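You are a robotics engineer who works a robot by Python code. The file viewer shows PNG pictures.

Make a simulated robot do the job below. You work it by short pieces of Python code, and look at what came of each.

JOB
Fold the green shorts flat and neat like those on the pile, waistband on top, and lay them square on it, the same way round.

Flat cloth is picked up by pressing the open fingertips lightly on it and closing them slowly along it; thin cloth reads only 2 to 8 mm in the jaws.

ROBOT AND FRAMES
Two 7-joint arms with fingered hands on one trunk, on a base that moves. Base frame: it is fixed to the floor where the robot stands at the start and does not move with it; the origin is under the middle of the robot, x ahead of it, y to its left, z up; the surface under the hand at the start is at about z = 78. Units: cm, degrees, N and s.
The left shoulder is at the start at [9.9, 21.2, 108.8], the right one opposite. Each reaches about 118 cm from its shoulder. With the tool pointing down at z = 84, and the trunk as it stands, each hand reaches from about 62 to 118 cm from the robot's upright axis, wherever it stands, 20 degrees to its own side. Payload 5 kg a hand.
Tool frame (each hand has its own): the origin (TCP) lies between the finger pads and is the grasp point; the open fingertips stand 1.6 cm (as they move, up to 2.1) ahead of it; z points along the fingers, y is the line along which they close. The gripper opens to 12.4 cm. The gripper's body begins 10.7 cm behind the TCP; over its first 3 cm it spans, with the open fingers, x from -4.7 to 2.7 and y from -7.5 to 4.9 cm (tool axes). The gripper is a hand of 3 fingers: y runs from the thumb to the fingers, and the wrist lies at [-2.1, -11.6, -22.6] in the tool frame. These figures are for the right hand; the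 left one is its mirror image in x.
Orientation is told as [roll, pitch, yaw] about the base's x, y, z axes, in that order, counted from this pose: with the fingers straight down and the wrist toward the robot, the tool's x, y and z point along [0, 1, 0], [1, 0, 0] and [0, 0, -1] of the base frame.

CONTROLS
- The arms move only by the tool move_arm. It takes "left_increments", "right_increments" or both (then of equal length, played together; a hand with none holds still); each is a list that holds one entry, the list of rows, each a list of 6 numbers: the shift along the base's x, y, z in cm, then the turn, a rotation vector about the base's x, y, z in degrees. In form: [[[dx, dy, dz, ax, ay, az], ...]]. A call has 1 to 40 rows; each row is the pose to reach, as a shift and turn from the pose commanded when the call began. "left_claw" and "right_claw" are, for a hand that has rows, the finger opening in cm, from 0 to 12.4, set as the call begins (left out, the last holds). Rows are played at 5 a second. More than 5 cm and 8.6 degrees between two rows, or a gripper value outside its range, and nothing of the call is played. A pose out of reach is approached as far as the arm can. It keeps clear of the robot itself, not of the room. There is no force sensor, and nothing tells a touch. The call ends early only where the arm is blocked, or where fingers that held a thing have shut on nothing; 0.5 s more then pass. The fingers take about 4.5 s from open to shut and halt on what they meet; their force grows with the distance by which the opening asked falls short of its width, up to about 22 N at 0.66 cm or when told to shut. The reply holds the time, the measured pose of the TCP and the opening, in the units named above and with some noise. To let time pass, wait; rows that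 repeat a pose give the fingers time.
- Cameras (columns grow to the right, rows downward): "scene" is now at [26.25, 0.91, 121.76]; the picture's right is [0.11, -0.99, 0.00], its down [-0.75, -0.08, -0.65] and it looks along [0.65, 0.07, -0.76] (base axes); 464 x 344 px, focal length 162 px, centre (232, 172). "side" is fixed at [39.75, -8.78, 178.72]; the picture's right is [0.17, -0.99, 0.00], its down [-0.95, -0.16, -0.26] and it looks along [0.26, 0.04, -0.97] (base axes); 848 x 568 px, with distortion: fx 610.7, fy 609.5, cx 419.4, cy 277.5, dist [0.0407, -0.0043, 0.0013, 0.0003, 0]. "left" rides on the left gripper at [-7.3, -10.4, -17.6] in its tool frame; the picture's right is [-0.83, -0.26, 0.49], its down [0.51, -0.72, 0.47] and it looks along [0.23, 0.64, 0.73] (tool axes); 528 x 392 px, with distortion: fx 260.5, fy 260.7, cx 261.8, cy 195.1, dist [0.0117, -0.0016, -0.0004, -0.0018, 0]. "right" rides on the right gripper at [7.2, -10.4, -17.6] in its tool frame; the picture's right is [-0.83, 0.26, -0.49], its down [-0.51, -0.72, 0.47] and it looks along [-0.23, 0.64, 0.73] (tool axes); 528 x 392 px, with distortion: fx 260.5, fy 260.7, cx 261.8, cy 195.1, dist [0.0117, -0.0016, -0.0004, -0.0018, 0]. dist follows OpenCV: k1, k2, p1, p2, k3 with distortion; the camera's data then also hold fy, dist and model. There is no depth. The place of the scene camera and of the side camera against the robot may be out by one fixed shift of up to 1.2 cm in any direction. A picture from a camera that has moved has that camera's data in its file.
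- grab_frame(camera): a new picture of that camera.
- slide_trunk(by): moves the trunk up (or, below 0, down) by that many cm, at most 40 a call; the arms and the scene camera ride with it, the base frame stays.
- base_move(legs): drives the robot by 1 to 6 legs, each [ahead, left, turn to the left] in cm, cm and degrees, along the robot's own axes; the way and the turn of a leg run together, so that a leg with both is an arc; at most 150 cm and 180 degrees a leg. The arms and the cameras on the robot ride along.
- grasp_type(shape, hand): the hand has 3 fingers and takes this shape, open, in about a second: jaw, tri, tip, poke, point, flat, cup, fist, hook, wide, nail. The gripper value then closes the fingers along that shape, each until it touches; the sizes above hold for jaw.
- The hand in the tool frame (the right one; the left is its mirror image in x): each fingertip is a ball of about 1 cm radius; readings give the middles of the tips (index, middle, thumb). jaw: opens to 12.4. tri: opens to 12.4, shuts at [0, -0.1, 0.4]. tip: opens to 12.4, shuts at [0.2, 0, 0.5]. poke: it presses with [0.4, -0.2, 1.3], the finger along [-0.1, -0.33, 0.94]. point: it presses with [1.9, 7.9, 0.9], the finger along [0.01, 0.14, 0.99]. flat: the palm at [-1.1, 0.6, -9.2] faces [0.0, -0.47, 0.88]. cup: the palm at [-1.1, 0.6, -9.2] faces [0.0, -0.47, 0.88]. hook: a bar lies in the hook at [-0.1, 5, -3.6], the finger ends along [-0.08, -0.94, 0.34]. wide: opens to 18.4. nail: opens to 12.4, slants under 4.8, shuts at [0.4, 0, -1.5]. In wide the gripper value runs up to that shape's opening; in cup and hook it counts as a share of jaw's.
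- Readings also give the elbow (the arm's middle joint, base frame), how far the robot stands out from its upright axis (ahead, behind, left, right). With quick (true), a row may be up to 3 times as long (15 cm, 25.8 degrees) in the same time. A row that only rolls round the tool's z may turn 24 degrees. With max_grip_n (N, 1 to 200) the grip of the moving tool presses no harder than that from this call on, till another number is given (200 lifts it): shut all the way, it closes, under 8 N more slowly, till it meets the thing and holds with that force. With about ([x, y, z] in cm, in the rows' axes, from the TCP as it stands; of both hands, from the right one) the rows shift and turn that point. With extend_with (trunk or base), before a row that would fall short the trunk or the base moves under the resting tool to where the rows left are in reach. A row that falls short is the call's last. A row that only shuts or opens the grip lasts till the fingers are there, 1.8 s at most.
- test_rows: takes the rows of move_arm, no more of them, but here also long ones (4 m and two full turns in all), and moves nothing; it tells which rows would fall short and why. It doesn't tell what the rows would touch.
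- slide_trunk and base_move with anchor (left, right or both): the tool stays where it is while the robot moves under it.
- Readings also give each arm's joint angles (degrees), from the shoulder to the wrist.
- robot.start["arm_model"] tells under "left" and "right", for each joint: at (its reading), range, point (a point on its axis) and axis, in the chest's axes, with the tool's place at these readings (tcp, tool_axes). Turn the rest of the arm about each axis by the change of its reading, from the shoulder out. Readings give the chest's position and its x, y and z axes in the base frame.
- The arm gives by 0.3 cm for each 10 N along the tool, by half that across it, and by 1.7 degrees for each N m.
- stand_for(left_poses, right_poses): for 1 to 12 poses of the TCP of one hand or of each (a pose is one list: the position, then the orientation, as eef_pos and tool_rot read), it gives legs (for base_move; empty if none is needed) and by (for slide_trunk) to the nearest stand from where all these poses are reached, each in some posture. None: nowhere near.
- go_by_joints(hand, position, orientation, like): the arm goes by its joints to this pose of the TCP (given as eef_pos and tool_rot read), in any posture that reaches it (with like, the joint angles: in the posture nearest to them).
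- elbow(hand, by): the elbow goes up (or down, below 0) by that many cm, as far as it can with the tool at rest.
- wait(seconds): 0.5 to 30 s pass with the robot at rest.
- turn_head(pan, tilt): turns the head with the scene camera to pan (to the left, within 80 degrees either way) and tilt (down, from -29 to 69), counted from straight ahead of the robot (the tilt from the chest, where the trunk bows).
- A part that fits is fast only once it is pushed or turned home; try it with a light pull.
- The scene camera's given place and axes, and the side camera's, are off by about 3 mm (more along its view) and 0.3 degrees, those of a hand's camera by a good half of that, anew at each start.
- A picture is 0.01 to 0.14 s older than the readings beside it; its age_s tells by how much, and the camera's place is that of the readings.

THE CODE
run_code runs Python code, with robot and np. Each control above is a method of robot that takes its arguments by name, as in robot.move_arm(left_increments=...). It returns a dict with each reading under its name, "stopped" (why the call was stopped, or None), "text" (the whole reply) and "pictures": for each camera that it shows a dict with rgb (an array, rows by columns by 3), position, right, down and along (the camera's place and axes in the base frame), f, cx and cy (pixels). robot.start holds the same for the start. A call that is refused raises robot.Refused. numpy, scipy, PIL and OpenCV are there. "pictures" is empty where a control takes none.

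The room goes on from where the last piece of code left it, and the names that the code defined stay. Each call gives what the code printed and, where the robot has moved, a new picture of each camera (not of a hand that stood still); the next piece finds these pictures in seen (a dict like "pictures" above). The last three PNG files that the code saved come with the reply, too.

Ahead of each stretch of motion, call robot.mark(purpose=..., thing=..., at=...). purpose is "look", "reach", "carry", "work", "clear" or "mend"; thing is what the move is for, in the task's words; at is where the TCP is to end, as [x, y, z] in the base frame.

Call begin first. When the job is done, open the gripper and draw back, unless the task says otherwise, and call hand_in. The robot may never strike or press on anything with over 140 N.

Request:
begin()

```text
The code runs in /workdir/runs/start0.
time: 0.0
left_eef_pos: [80.2, 24.22, 112.52]
left_tool_rot: [0.0, 0.2, -0.3]
left_finger_gap: 12.4
left_shape: jaw
left_fingertips: [[-0.89, 7.12, 0.45], [1.62, 7.11, 0.51], [-0.08, -7.27, 0.19]]
left_joint angles: [126.6, 47.6, -57.3, 100.0, 67.5, -97.7, 43.6]
left_elbow: [44.29, 54.51, 111.01]
right_eef_pos: [60.27, -31.96, 107.09]
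right_tool_rot: [-0.1, 0.2, -0.4]
right_finger_gap: 12.36
right_shape: jaw
right_fingertips: [[0.89, 7.11, 0.41], [-1.54, 7.2, 0.45], [0.04, -7.22, 0.22]]
right_joint angles: [112.2, 71.3, -42.3, 129.4, -102.2, 98.2, -128.9]
right_elbow: [27.6, -65.71, 107.1]
trunk travel left (down, up): [-27.6, 28.7]
robot x, y, heading: [-0.21, 0.37, -0.1]
stands out: [90.0, 30.0, 64.0, 75.0]
chest position: [8.26, 0.01, 109.92]
chest axes: [[0.808, 0.0, -0.5892], [0.0, 1.0, 0.0], [0.5892, 0.0, 0.808]]
head pan, tilt: [6.1, 49.3]
at 0 s; pictures: scene, right, left, side
```

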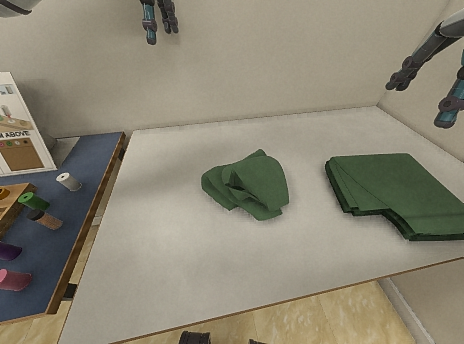

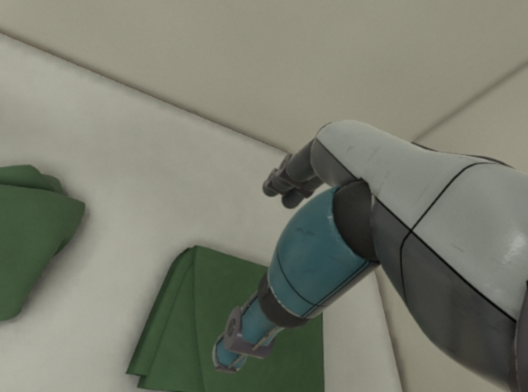

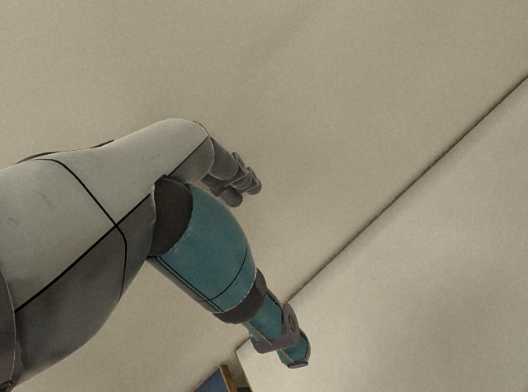

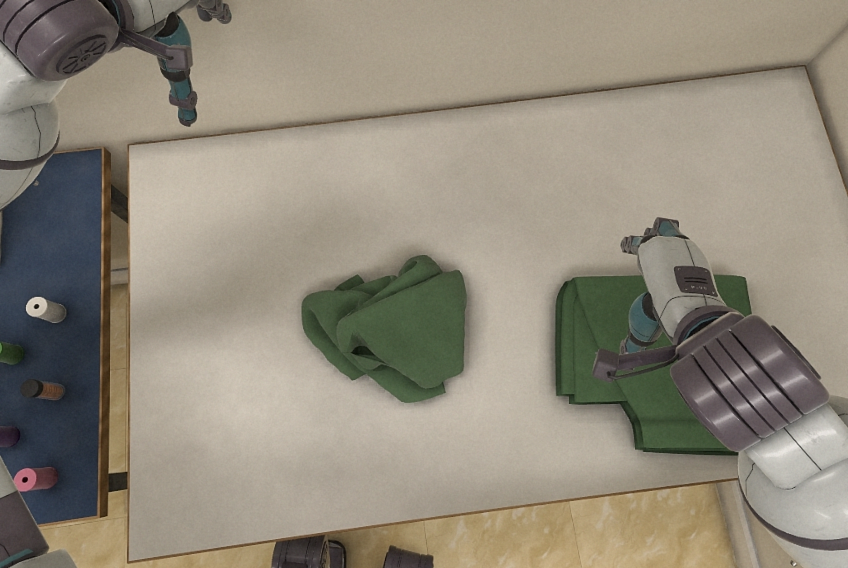

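```python
import numpy as np, cv2
from PIL import Image
S=robot.start
print(S.keys())
for k,p in S['pictures'].items():
    print(k,{a:(b if a!='rgb' else b.shape) for a,b in p.items()})
print(S['arm_model'])
def crop(p,box,s,name):
    im=Image.fromarray(p['rgb']).crop(box)
    im=im.resize((im.width*s,im.height*s),Image.BICUBIC); im.save(name)
crop(S['pictures']['side'],(280,230,500,430),5,'a.png')
crop(S['pictures']['side'],(530,200,800,480),4,'b.png')
crop(S['pictures']['scene'],(180,120,464,260),5,'c.png')
```

```text
dict_keys(['stopped', 'text', 'time', 'left_eef_pos', 'left_tool_rot', 'left_finger_gap', 'left_shape', 'left_fingertips', 'left_joint angles', 'left_elbow', 'right_eef_pos', 'right_tool_rot', 'right_finger_gap', 'right_shape', 'right_fingertips', 'right_joint angles', 'right_elbow', 'trunk travel left (down, up)', 'robot x, y, heading', 'stands out', 'chest position', 'chest axes', 'head pan, tilt', 'pictures', 'arm_model'])
scene {'position': array([ 26.25,   0.91, 121.76]), 'right': array([ 0.1066, -0.9943,  0.    ]), 'down': array([-0.7539, -0.0809, -0.652 ]), 'along': array([ 0.6483,  0.0695, -0.7582]), 'f': 161.7, 'cx': 232.0, 'cy': 172.0, 'age_s': 0.036, 'rgb': (344, 464, 3)}
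right {'position': array([ 50.03, -24.53, 124.77]), 'right': array([ 0.2566, -0.8317,  0.4923]), 'down': array([-0.7265, -0.502 , -0.4693]), 'along': array([ 0.6374, -0.2372, -0.7331]), 'f': 260.5, 'cx': 261.8, 'cy': 195.1, 'fy': 260.7, 'dist': array([ 0.0117, -0.0016, -0.0004, -0.0018,  0.    ]), 'model': 'radial', 'age_s': 0.031, 'rgb': (392, 528, 3)}
left {'position': array([ 69.83,  17.2 , 130.28]), 'right': array([-0.2687, -0.8281, -0.492 ]), 'down': array([-0.7195,  0.5121, -0.4691]), 'along': array([ 0.6404,  0.228 , -0.7334]), 'f': 260.5, 'cx': 261.8, 'cy': 195.1, 'fy': 260.7, 'dist': array([ 0.0117, -0.0016, -0.0004, -0.0018,  0.    ]), 'model': 'radial', 'age_s': 0.036, 'rgb': (392, 528, 3)}
side {'position': array([ 39.75,  -8.78, 178.72]), 'right': array([ 0.1658, -0.9862,  0.    ]), 'down': array([-0.9517, -0.16  , -0.2619]), 'along': array([ 0.2583,  0.0434, -0.9651]), 'f': 610.7, 'cx': 419.4, 'cy': 277.5, 'fy': 609.5, 'dist': array([ 0.0407, -0.0043,  0.0013,  0.0003,  0.    ]), 'model': 'radial', 'age_s': 0.056, 'rgb': (568, 848, 3)}
{'left': {'at': [126.63, 47.64, -57.25, 100.05, 67.54, -97.75, 43.63], 'range': [[-66.0, 170.0], [-23.0, 147.0], [-147.0, 147.0], [2.0, 144.0], [-164.0, 164.0], [-115.0, 115.0], [-172.0, 172.0]], 'point': [[2.0, 12.79, 0.0], [2.0, 21.17, 0.0], [9.76, 31.78, 5.77], [28.5, 54.49, 22.12], [31.64, 47.04, 34.26], [34.01, 26.41, 55.95], [39.26, 26.39, 54.34]], 'axis': [[0.0, -1.0, 0.0], [-0.5967, 0.0, 0.8025], [-0.5407, -0.7389, -0.4021], [0.8226, -0.3645, -0.4365], [-0.0789, 0.6869, -0.7224], [-0.2062, -0.7203, -0.6623], [-0.9558, 0.0032, 0.2941]], 'slides': [False, False, False, False, False, False, False], 'tcp': [56.6, 24.22, 44.47], 'tool_axes': [[0.0045, 1.0, 0.004], [0.81, -0.006, 0.5863], [0.5864, 0.0006, -0.8101]]}, 'right':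 {'at': [112.24, 71.31, -42.26, 129.36, -102.24, 98.19, -128.94], 'range': [[-66.0, 170.0], [-23.0, 147.0], [-147.0, 147.0], [2.0, 144.0], [-164.0, 164.0], [-115.0, 115.0], [-172.0, 172.0]], 'point': [[2.0, -12.8, 0.0], [2.0, -21.17, 0.0], [6.26, -34.77, 1.74], [17.3, -65.72, 9.13], [19.55, -57.01, 20.61], [21.09, -33.97, 39.8], [26.35, -34.0, 38.19]], 'axis': [[0.0, -1.0, 0.0], [0.3785, 0.0, -0.9256], [0.2966, -0.9473, 0.1213], [-0.9035, -0.2372, 0.3571], [0.0512, 0.7673, 0.6392], [-0.2244, 0.6325, -0.7413], [0.9559, -0.0049, -0.2935]], 'slides': [False, False, False, False, False, False, False], 'tcp': [43.71, -31.94, 28.34], 'tool_axes': [[0.0062, 1.0, 0.0034], [0.8097, -0.0071, 0.5868], [0.5868, -0.0009, -0.8097]]}}
at 0 s; pictures: a.png, b.png, c.png
```

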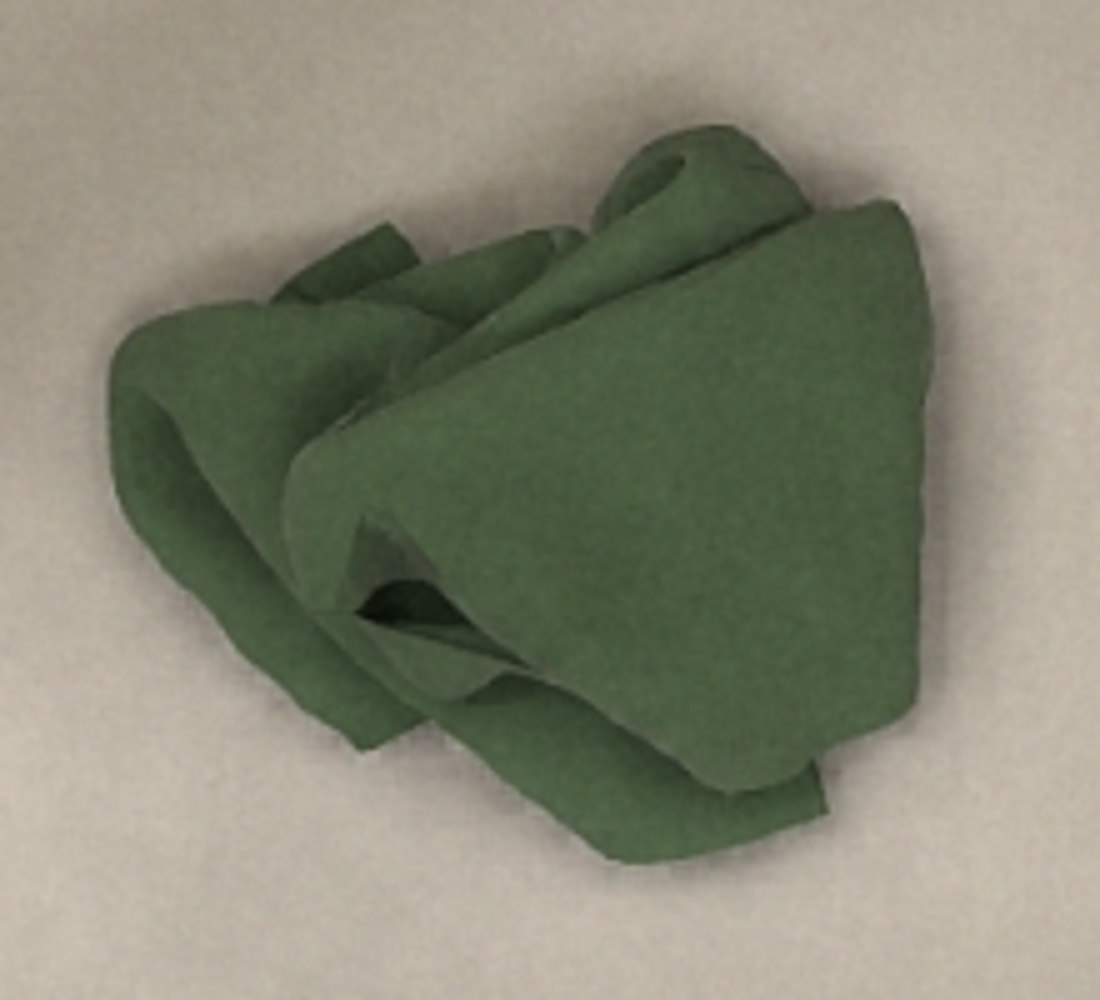

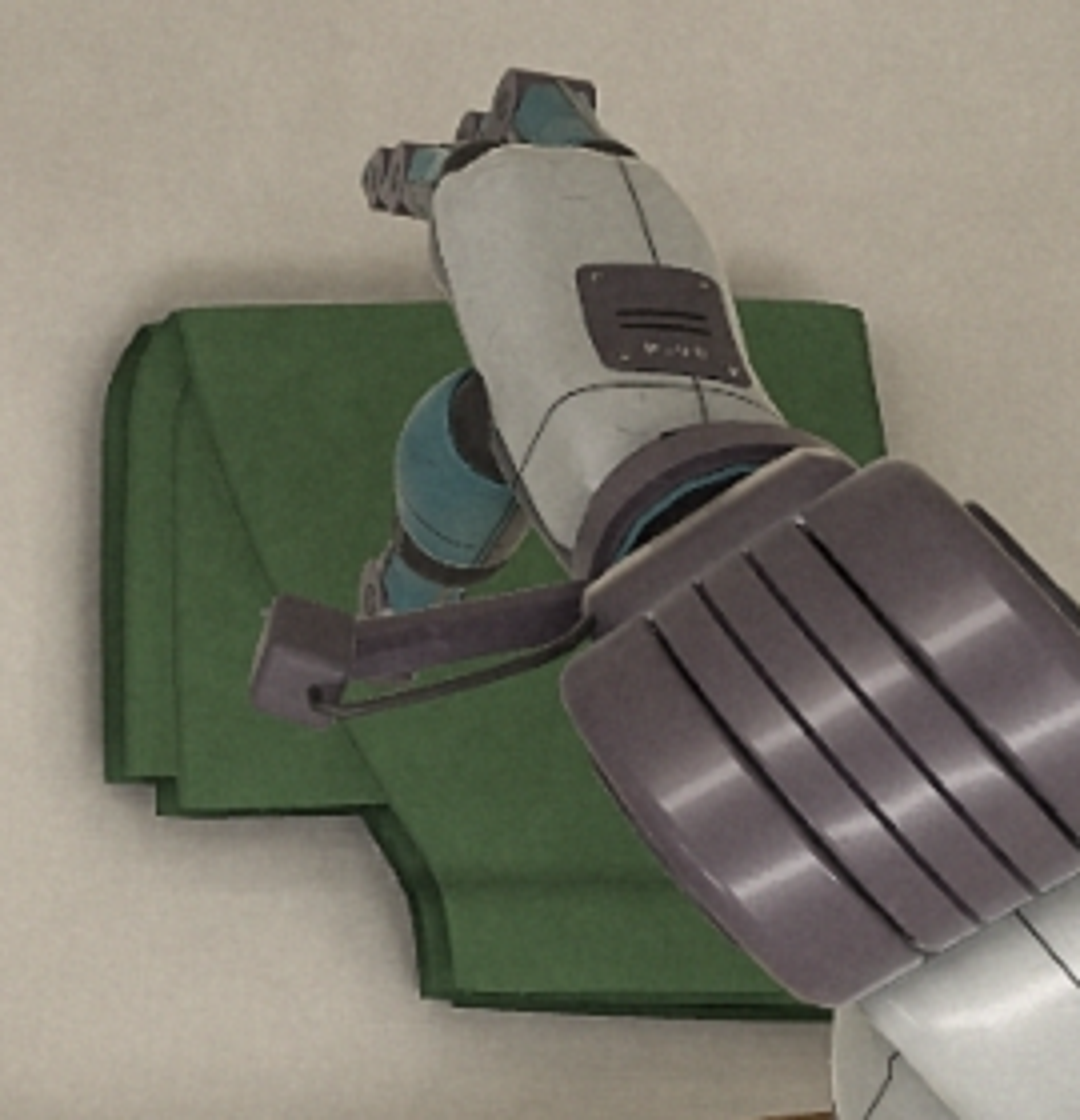

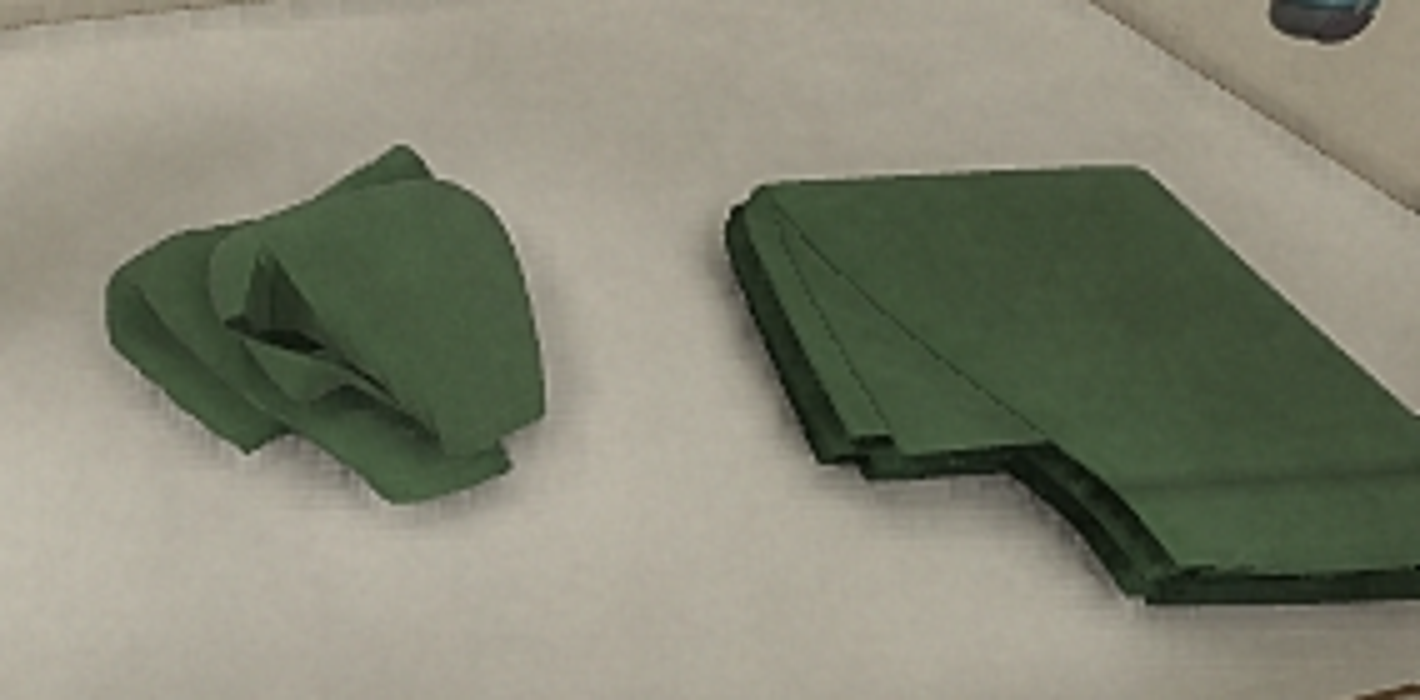

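```python
def K_(p): return np.array([[p['f'],0,p['cx']],[0,p.get('fy',p['f']),p['cy']],[0,0,1.]])
def R_(p): return np.array([p['right'],p['down'],p['along']])
def D_(p): return np.array(p.get('dist',np.zeros(5)),float)
def ray(p,u,v):
    n=cv2.undistortPoints(np.array([[[u,v]]],float),K_(p),D_(p))[0,0]
    d=R_(p).T@np.array([n[0],n[1],1.]); return d/np.linalg.norm(d)
def onz(p,u,v,z=78.):
    d=ray(p,u,v); o=np.array(p['position']); return o+d*(z-o[2])/d[2]
def proj(p,P):
    P=np.atleast_2d(np.array(P,float)); c=(P-p['position'])@R_(p).T
    x=c[:,0]/c[:,2]; y=c[:,1]/c[:,2]; k1,k2,p1,p2,k3=D_(p); r2=x*x+y*y
    f=1+k1*r2+k2*r2*r2+k3*r2**3
    xd=x*f+2*p1*x*y+p2*(r2+2*x*x); yd=y*f+p1*(r2+2*y*y)+2*p2*x*y
    K=K_(p); o=np.stack([K[0,0]*xd+K[0,2],K[1,1]*yd+K[1,2]],1); o[c[:,2]<=0]=-1e4
    return o
def tri(*obs):
    A=np.zeros((3,3));b=np.zeros(3);L=[]
    for p,u,v in obs:
        d=ray(p,u,v);M=np.eye(3)-np.outer(d,d);A+=M;b+=M@p['position'];L.append((M,p['position']))
    X=np.linalg.solve(A,b); return X,[round(float(np.linalg.norm(M@(X-o))),2) for M,o in L]
def grab(cam,n=6):
    ps=[robot.grab_frame(camera=cam)['pictures'][cam] for i in range(n)]
    p=dict(ps[-1]); p['rgb']=np.mean([q['rgb'].astype(float) for q in ps],0).round().astype(np.uint8); return p
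def enh(im,g=1.0,lo=15,hi=135):
    a=(im.astype(float)-lo)/(hi-lo); return (np.clip(a,0,1)**g*255).astype(np.uint8)
def top(p,name,z=78.,xr=(25,105),yr=(-80,50),s=9,grid=10,e=False,pts=None,polys=None):
    xs=np.arange(xr[1],xr[0],-1/s); ys=np.arange(yr[1],yr[0],-1/s)
    Y,X=np.meshgrid(ys,xs); P=np.stack([X.ravel(),Y.ravel(),np.full(X.size,z)],1)
    uv=proj(p,P).astype(np.float32)
    im=cv2.remap(p['rgb'],uv[:,0].reshape(X.shape),uv[:,1].reshape(X.shape),cv2.INTER_CUBIC)
    if e: im=enh(im)
    raw=im.copy(); ov=im.copy()
    if grid:
        for x in range(int(np.ceil(xr[0]/grid))*grid,int(xr[1])+1,grid):
            r=int(round((xr[1]-x)*s)); cv2.line(ov,(0,r),(im.shape[1],r),(255,255,0),1)
        for y in range(int(np.ceil(yr[0]/grid))*grid,int(yr[1])+1,grid):
            c=int(round((yr[1]-y)*s)); cv2.line(ov,(c,0),(c,im.shape[0]),(255,255,0),1)
        im=cv2.addWeighted(ov,.3,im,.7,0)
        for x in range(int(np.ceil(xr[0]/grid))*grid,int(xr[1])+1,grid):
            cv2.putText(im,str(x),(2,int((xr[1]-x)*s)-2),0,.45,(255,0,0),1)
        for y in range(int(np.ceil(yr[0]/grid))*grid,int(yr[1])+1,grid):
            cv2.putText(im,str(y),(int((yr[1]-y)*s)+2,12),0,.45,(0,0,255),1)
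    f=lambda q:(int(round((yr[1]-q[1])*s)),int(round((xr[1]-q[0])*s)))
    for q in (pts or []): cv2.circle(im,f(q),4,(255,0,255),1)
    for pl in (polys or []): cv2.polylines(im,[np.array([f(q) for q in pl])],True,(255,0,255),1)
    Image.fromarray(im).save(name); return raw
def crop(p,box,s,name,e=False):
    a=p['rgb']; a=enh(a) if e else a
    im=Image.fromarray(a).crop(box)
    im=im.resize((int(im.width*s),int(im.height*s)),Image.BICUBIC); im.save(name)
side0=grab('side',10); scene0=grab('scene',10); right0=grab('right',10)
top(side0,'a.png')
top(scene0,'b.png',z=80,xr=(30,80),yr=(-70,-10),s=16,grid=5,e=True)
crop(right0,(0,140,400,392),3,'c.png',e=True)
# table corners
for a,b in [((128.5,145),(133,130.5)),((806,66.5),(378,106))]:
    print(tri((side0,*a),(scene0,*b)))
for uv in [(128.5,145),(806,66.5),(128,561),(736,480)]: print(onz(side0,*uv))
```

```text
(array([81.7257982 , 50.64490746, 79.57095964]), [0.16, 0.16])
(array([117.35345067, -67.50625434,  79.25615445]), [0.35, 0.35])
[82.45882818 51.4315116  78.        ]
[118.54682214 -67.96922788  78.        ]
[16.16604554 31.42064011 78.        ]
[ 42.81862921 -57.8828627   78.        ]
at 0 s; pictures: a.png, b.png, c.png
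```

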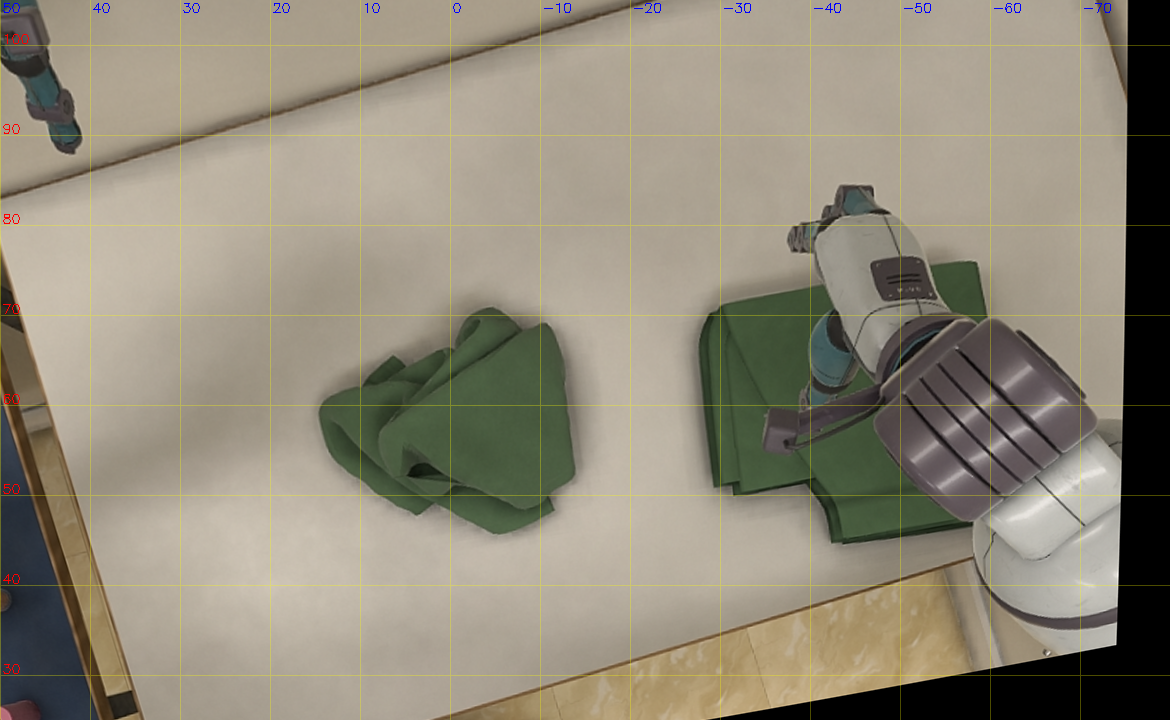

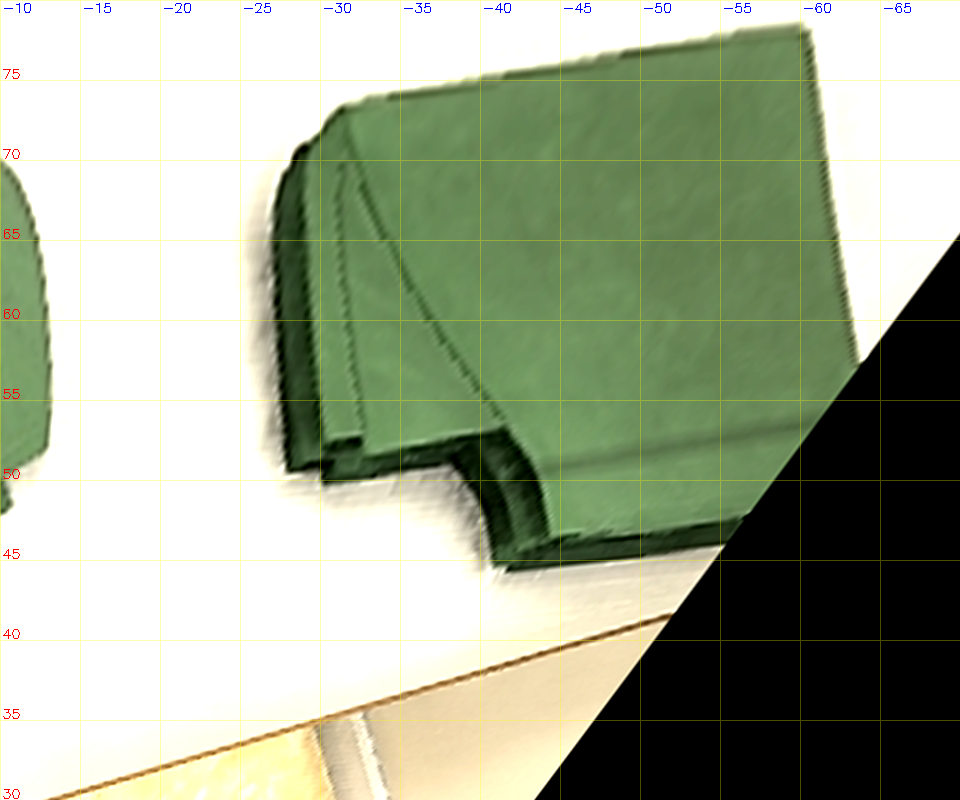

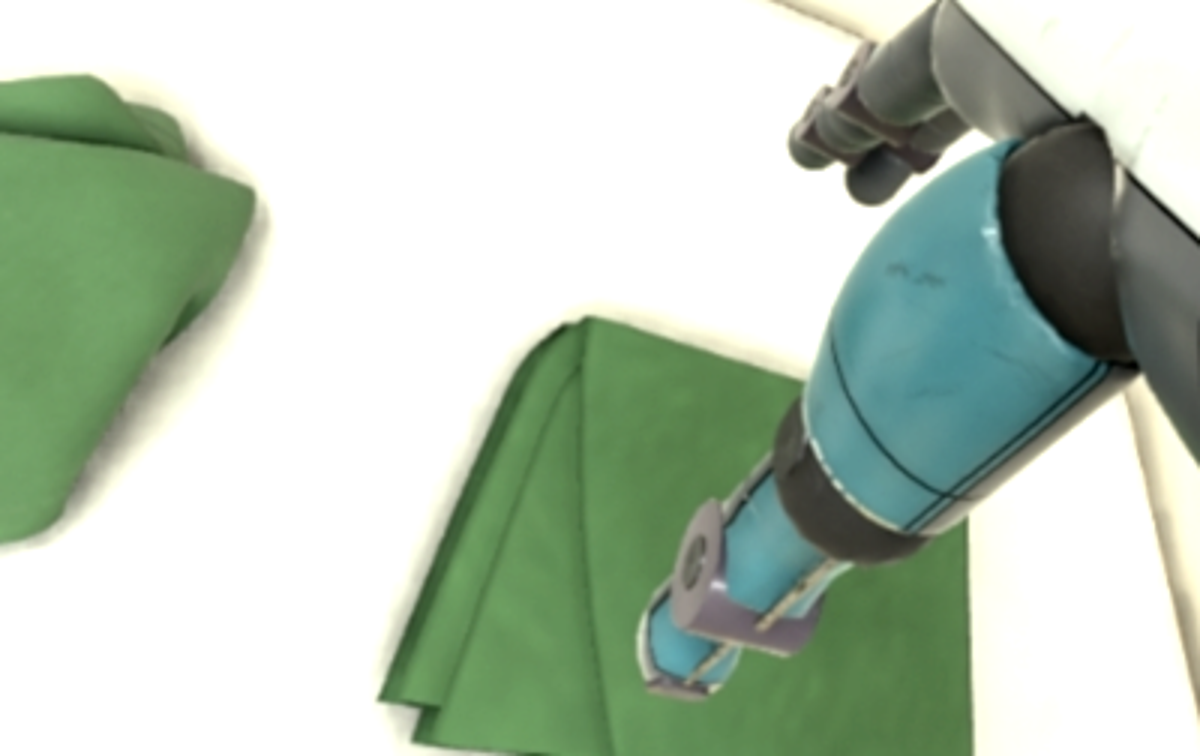

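```python
side0=grab('side',24); scene0=grab('scene',24)
def gcrop(p,box,s,name,lo=35,hi=125,sharp=1.0):
    a=p['rgb'][box[1]:box[3],box[0]:box[2]].astype(np.float32)
    a=cv2.resize(a,None,fx=s,fy=s,interpolation=cv2.INTER_CUBIC)
    if sharp: a=a+sharp*(a-cv2.GaussianBlur(a,(0,0),s*1.5))
    a=np.clip((a-lo)/(hi-lo),0,1)*255
    Image.fromarray(a.astype(np.uint8)).save(name)
gcrop(side0,(290,245,480,415),6,'a.png',25,125)
gcrop(scene0,(192,140,298,228),10,'b.png',25,125)
for a,b in [((353.5,380),(229.5,210.5)),((445.5,392.5),(282,213)),((351.5,352.5),(225.5,184.5)),((353,333),(232.5,170.5)),((556.5,395.5),(343.5,212)),((635.5,449),(406,239.5)),((746,276),(408,153.5)),((575,277.5),(333,157)),((627,401),(389.5,208.5))]:
    X,e=tri((side0,*a),(scene0,*b)); print(X.round(1),e)
```

```text
[47.7  3.6 79.7] [0.33, 0.33]
[ 48.4 -11.2  79.7] [0.42, 0.42]
[51.   4.4 87.4] [0.93, 0.93]
[53.5  3.5 90.5] [0.17, 0.17]
[ 51.  -29.   78.9] [0.32, 0.32]
[ 44.8 -42.1  79. ] [0.1, 0.1]
[ 74.4 -56.1  83. ] [0.11, 0.11]
[ 69.5 -29.2  83.2] [0.09, 0.09]
[ 51.5 -39.2  82.3] [0.14, 0.14]
at 0 s; pictures: a.png, b.png
```

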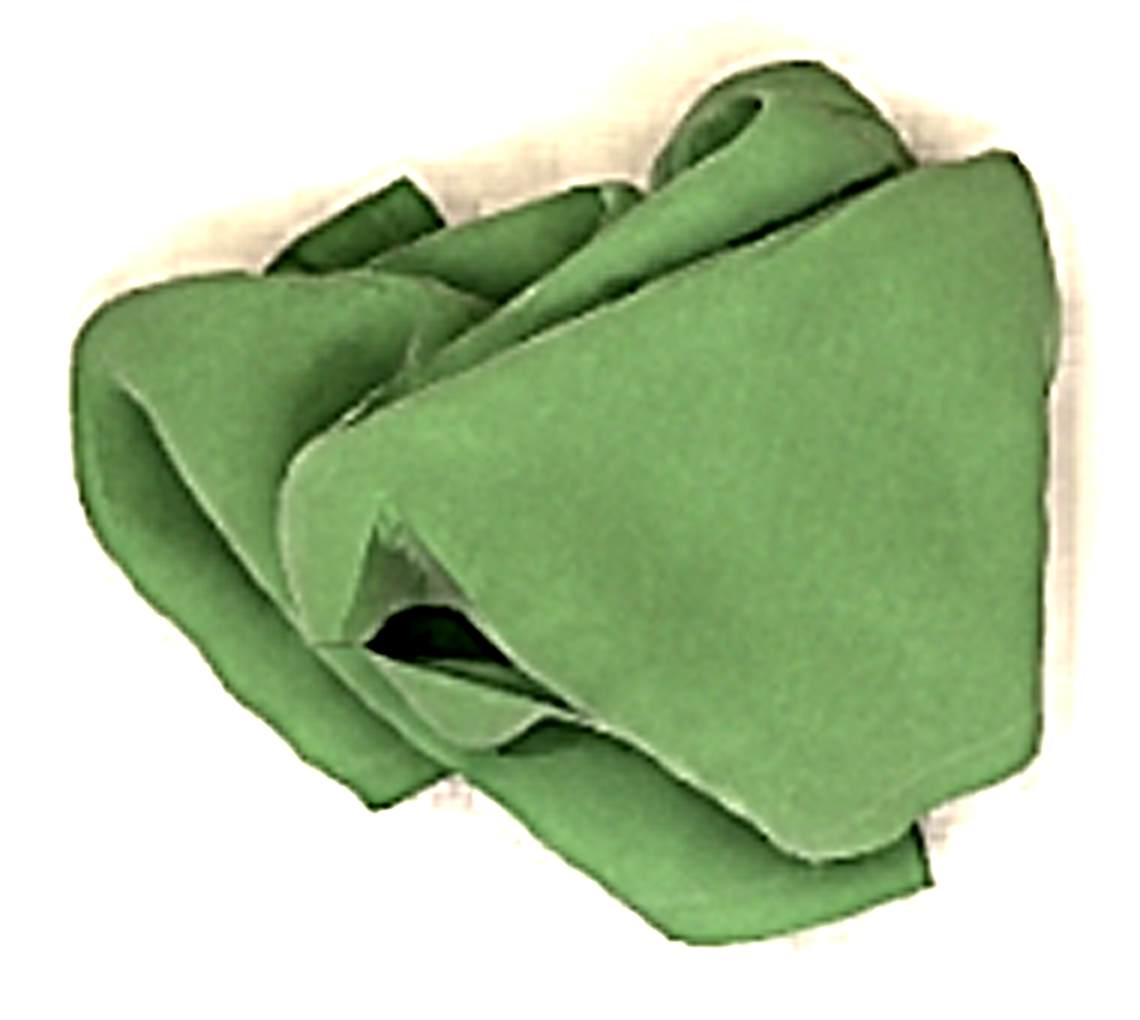

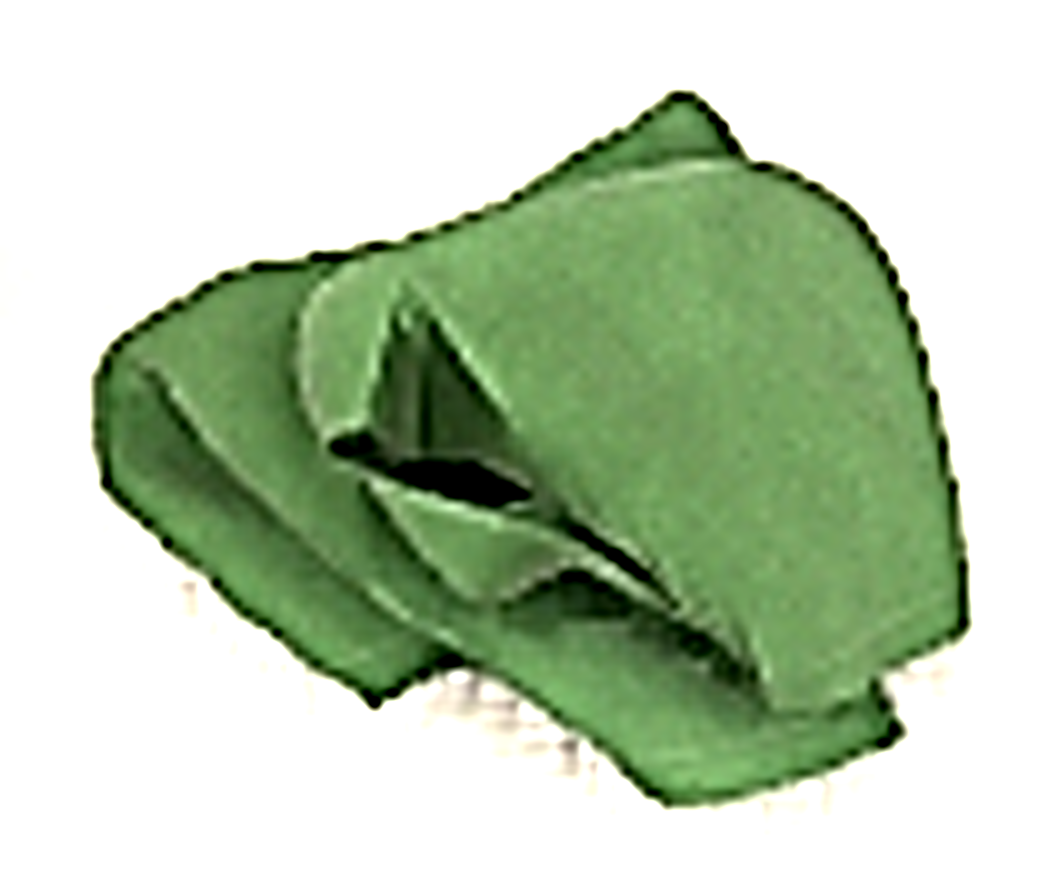

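```python
from scipy.spatial.transform import Rotation as Rot, Slerp
R0=np.array([[0,1,0],[1,0,0],[0,0,-1.]]).T
def RT(rpy): return Rot.from_euler('xyz',rpy,degrees=True).as_matrix()@R0
def RPY(R): return Rot.from_matrix(R@R0.T).as_euler('xyz',degrees=True)
def tips(st,h): return np.array(st[h+'_eef_pos'])+np.array(st[h+'_fingertips'])@RT(st[h+'_tool_rot']).T
def mark_img(p,P,box,s,name):
    a=cv2.resize(p['rgb'][box[1]:box[3],box[0]:box[2]],None,fx=s,fy=s,interpolation=cv2.INTER_CUBIC)
    for X in P:
        u,v=proj(p,X)[0]; d=np.dot(X-p['position'],p['along'])
        cv2.circle(a,(int((u-box[0]+.5)*s),int((v-box[1]+.5)*s)),int(p['f']/d*s),(255,0,0),1)
    if name: Image.fromarray(a).save(name)
    return a
TP=np.vstack([tips(S,'left'),tips(S,'right')])
a=mark_img(side0,TP,(150,0,250,140),6,None); b=mark_img(side0,TP,(600,210,700,350+0),6,None)
Image.fromarray(np.hstack([a,b])).save('a.png')
a=mark_img(scene0,TP,(125,0,195,70),9,None); b=mark_img(scene0,TP,(380,60,464,130),9,None)
Image.fromarray(np.hstack([a,b])).save('b.png')
for L,Rr in [([[52,4,88,0,0,0]],None),([[48,4,80,0,0,0]],None),([[48,4,80,0,0,-60]],None),([[40,25,80,0,0,0],[85,15,80,0,0,0],[70,10,150,0,-60,0]],[[45,-30,80,0,0,0],[90,-20,80,0,0,0],[47,-55,83,0,0,0]])]:
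    kw=dict(left_poses=L); 
    if Rr: kw['right_poses']=Rr
    print(robot.stand_for(**kw)['text'])
```

```text
legs: []
by: 10.0
legs: []
by: 10.0
legs: []
by: 10.0
legs: [[0.0, -7.5, 0.0]]
by: 20.0
at 0 s; pictures: scene, side, a.png, b.png
```

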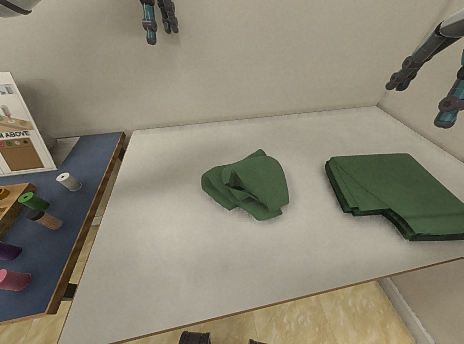

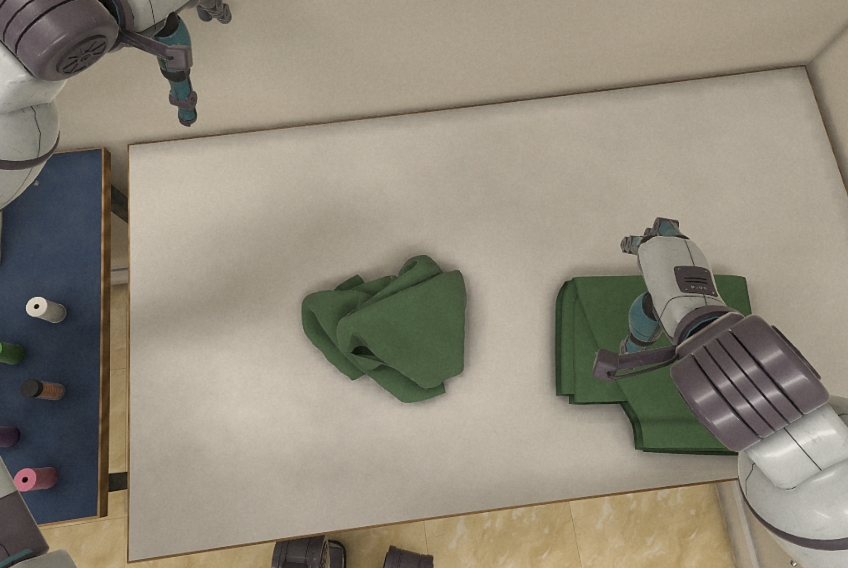

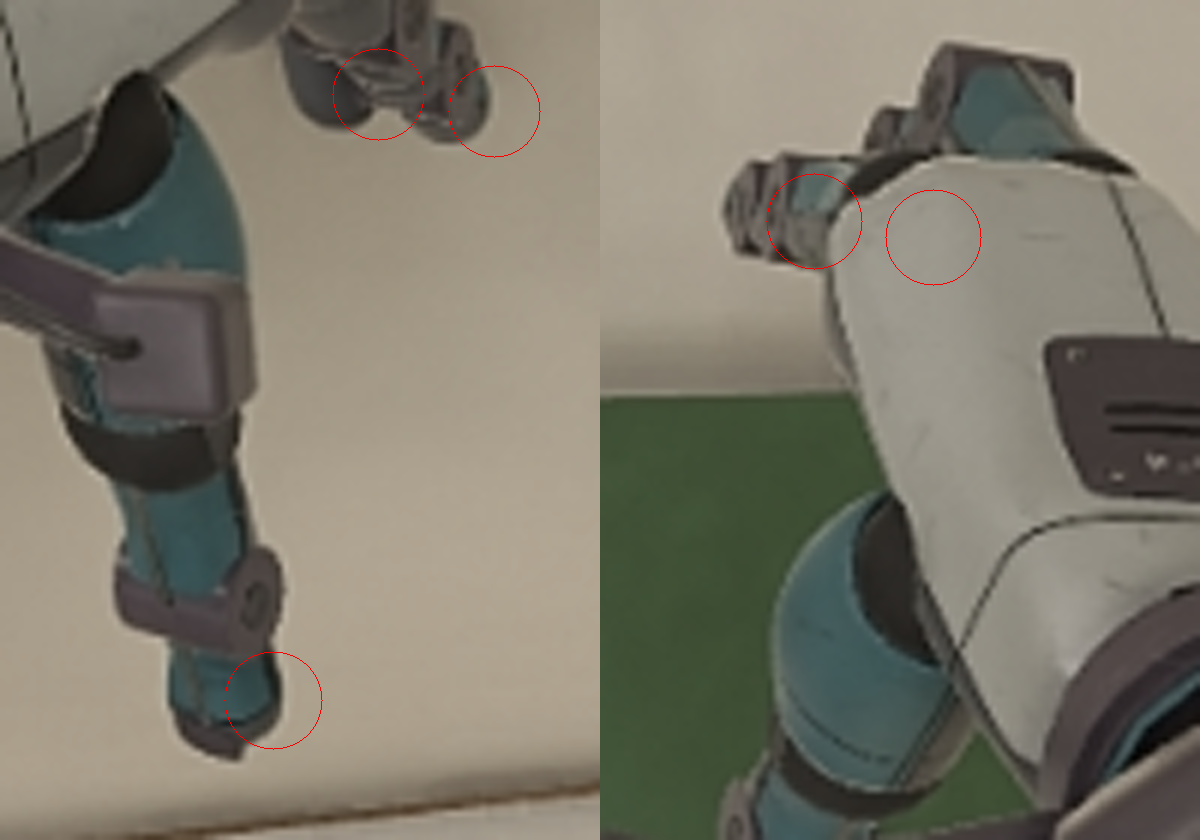

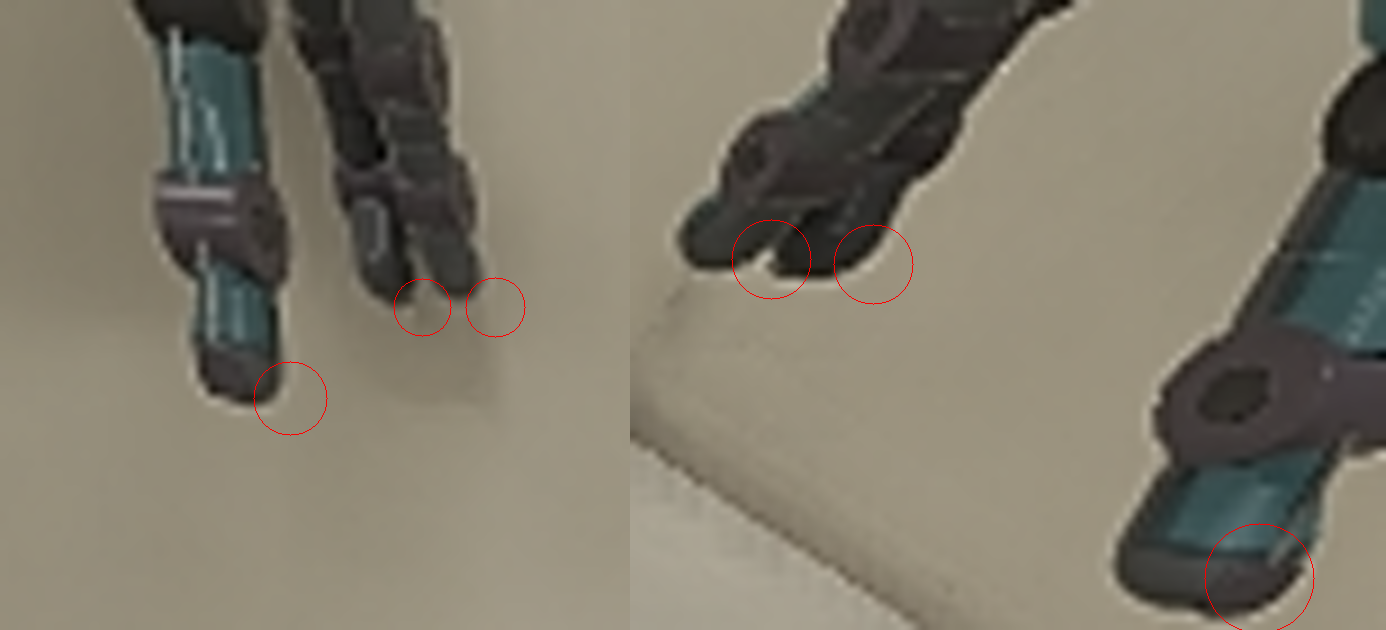

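```python
obs=[(TP[2],(187,117),(150.8,40.4)),(TP[0],(223.3,15.7),(174.7,29.7)),(TP[1],(204.2,13.7),(167.4,30.1)),(TP[3],(627.8,244.2),(388.9,85.6))]
ds=[]
for T,a,b in obs:
    X,e=tri((side0,*a),(scene0,*b)); ds.append(T-X); print((T-X).round(2),e)
SH=np.mean(ds,0); print(SH)
def fix(p,cam):
    p=dict(p)
    if cam in('side','scene'): p['position']=np.array(p['position'])+SH
    return p
def grab(cam,n=6):
    ps=[robot.grab_frame(camera=cam)['pictures'][cam] for i in range(n)]
    p=dict(ps[-1]); p['rgb']=np.mean([q['rgb'].astype(float) for q in ps],0).round().astype(np.uint8); return fix(p,cam)
side0=fix(side0,'side'); scene0=fix(scene0,'scene')
robot.mark(purpose='reach',thing='green shorts',at=[51,4,88])
st=robot.slide_trunk(by=20)
print(st['text'])
```

```text
[ 0.66 -0.73 -0.71] [0.16, 0.16]
[ 0.55 -0.86 -0.92] [0.17, 0.17]
[ 0.6  -0.69 -0.89] [0.07, 0.07]
[-0.14 -1.24 -0.4 ] [0.26, 0.26]
[ 0.41917035 -0.87800107 -0.73136929]
time: 3.1
left_eef_pos: [80.3, 24.21, 132.36]
left_tool_rot: [0.1, 0.2, -0.4]
left_finger_gap: 12.4
left_shape: jaw
left_fingertips: [[-0.89, 7.12, 0.45], [1.62, 7.11, 0.51], [-0.08, -7.27, 0.19]]
left_joint angles: [102.2, 36.6, -38.2, 93.6, 53.1, -107.2, 33.6]
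left_elbow: [45.6, 47.91, 124.0]
right_eef_pos: [60.42, -31.95, 126.88]
right_tool_rot: [0.0, 0.4, -0.4]
right_finger_gap: 12.36
right_shape: jaw
right_fingertips: [[0.89, 7.11, 0.41], [-1.54, 7.2, 0.45], [0.04, -7.22, 0.22]]
right_joint angles: [94.8, 65.4, -37.7, 124.3, -106.7, 101.3, -132.2]
right_elbow: [27.7, -63.81, 124.39]
trunk travel left (down, up): [-47.6, 8.7]
robot x, y, heading: [-0.2, 0.37, -0.1]
stands out: [90.0, 26.0, 58.0, 73.0]
chest position: [4.27, -0.01, 129.29]
chest axes: [[0.921, 0.0, -0.3895], [0.0, 1.0, 0.0], [0.3895, 0.0, 0.921]]
head pan, tilt: [6.1, 49.3]
at 3 s; pictures: scene, right, left, side
```

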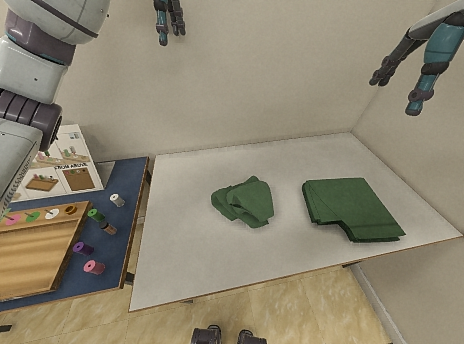

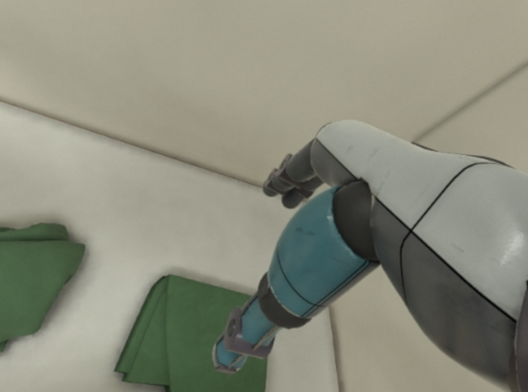

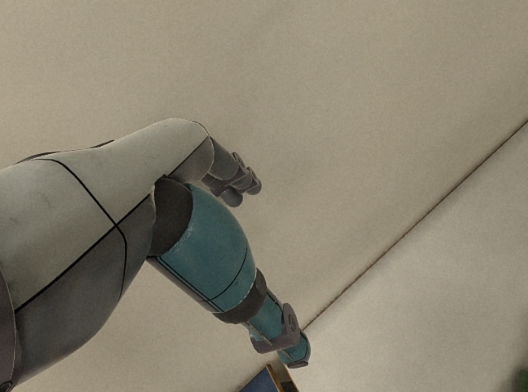

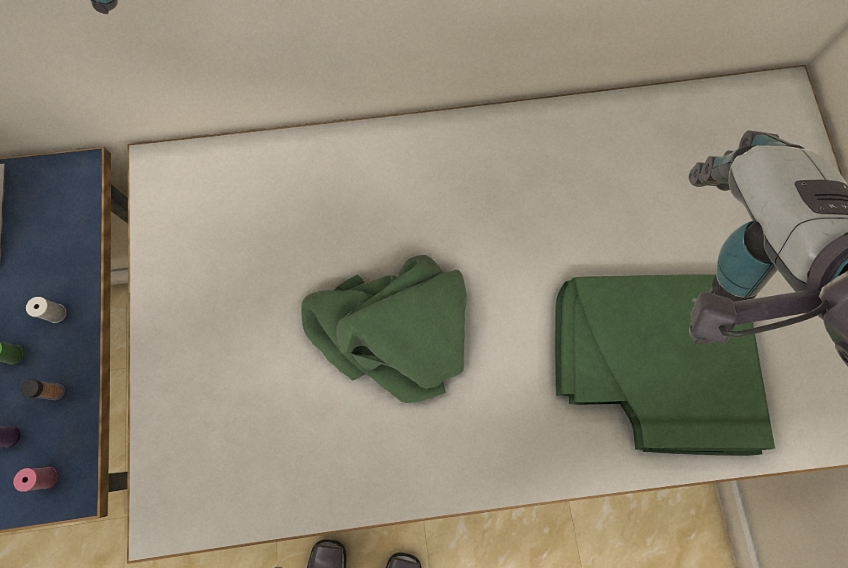

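```python
side1=grab('side',16); scene1=grab('scene',16); right1=grab('right',8)
gcrop(side1,(545,260,790,470),5,'a.png',25,125,0.7)
gcrop(scene1,(295,168,415,250),10,'b.png',15,115,0.7)
gcrop(right1,(0,200,300,392),4,'c.png',25,140,0.7)
```

```text
at 3 s; pictures: a.png, b.png, c.png
```

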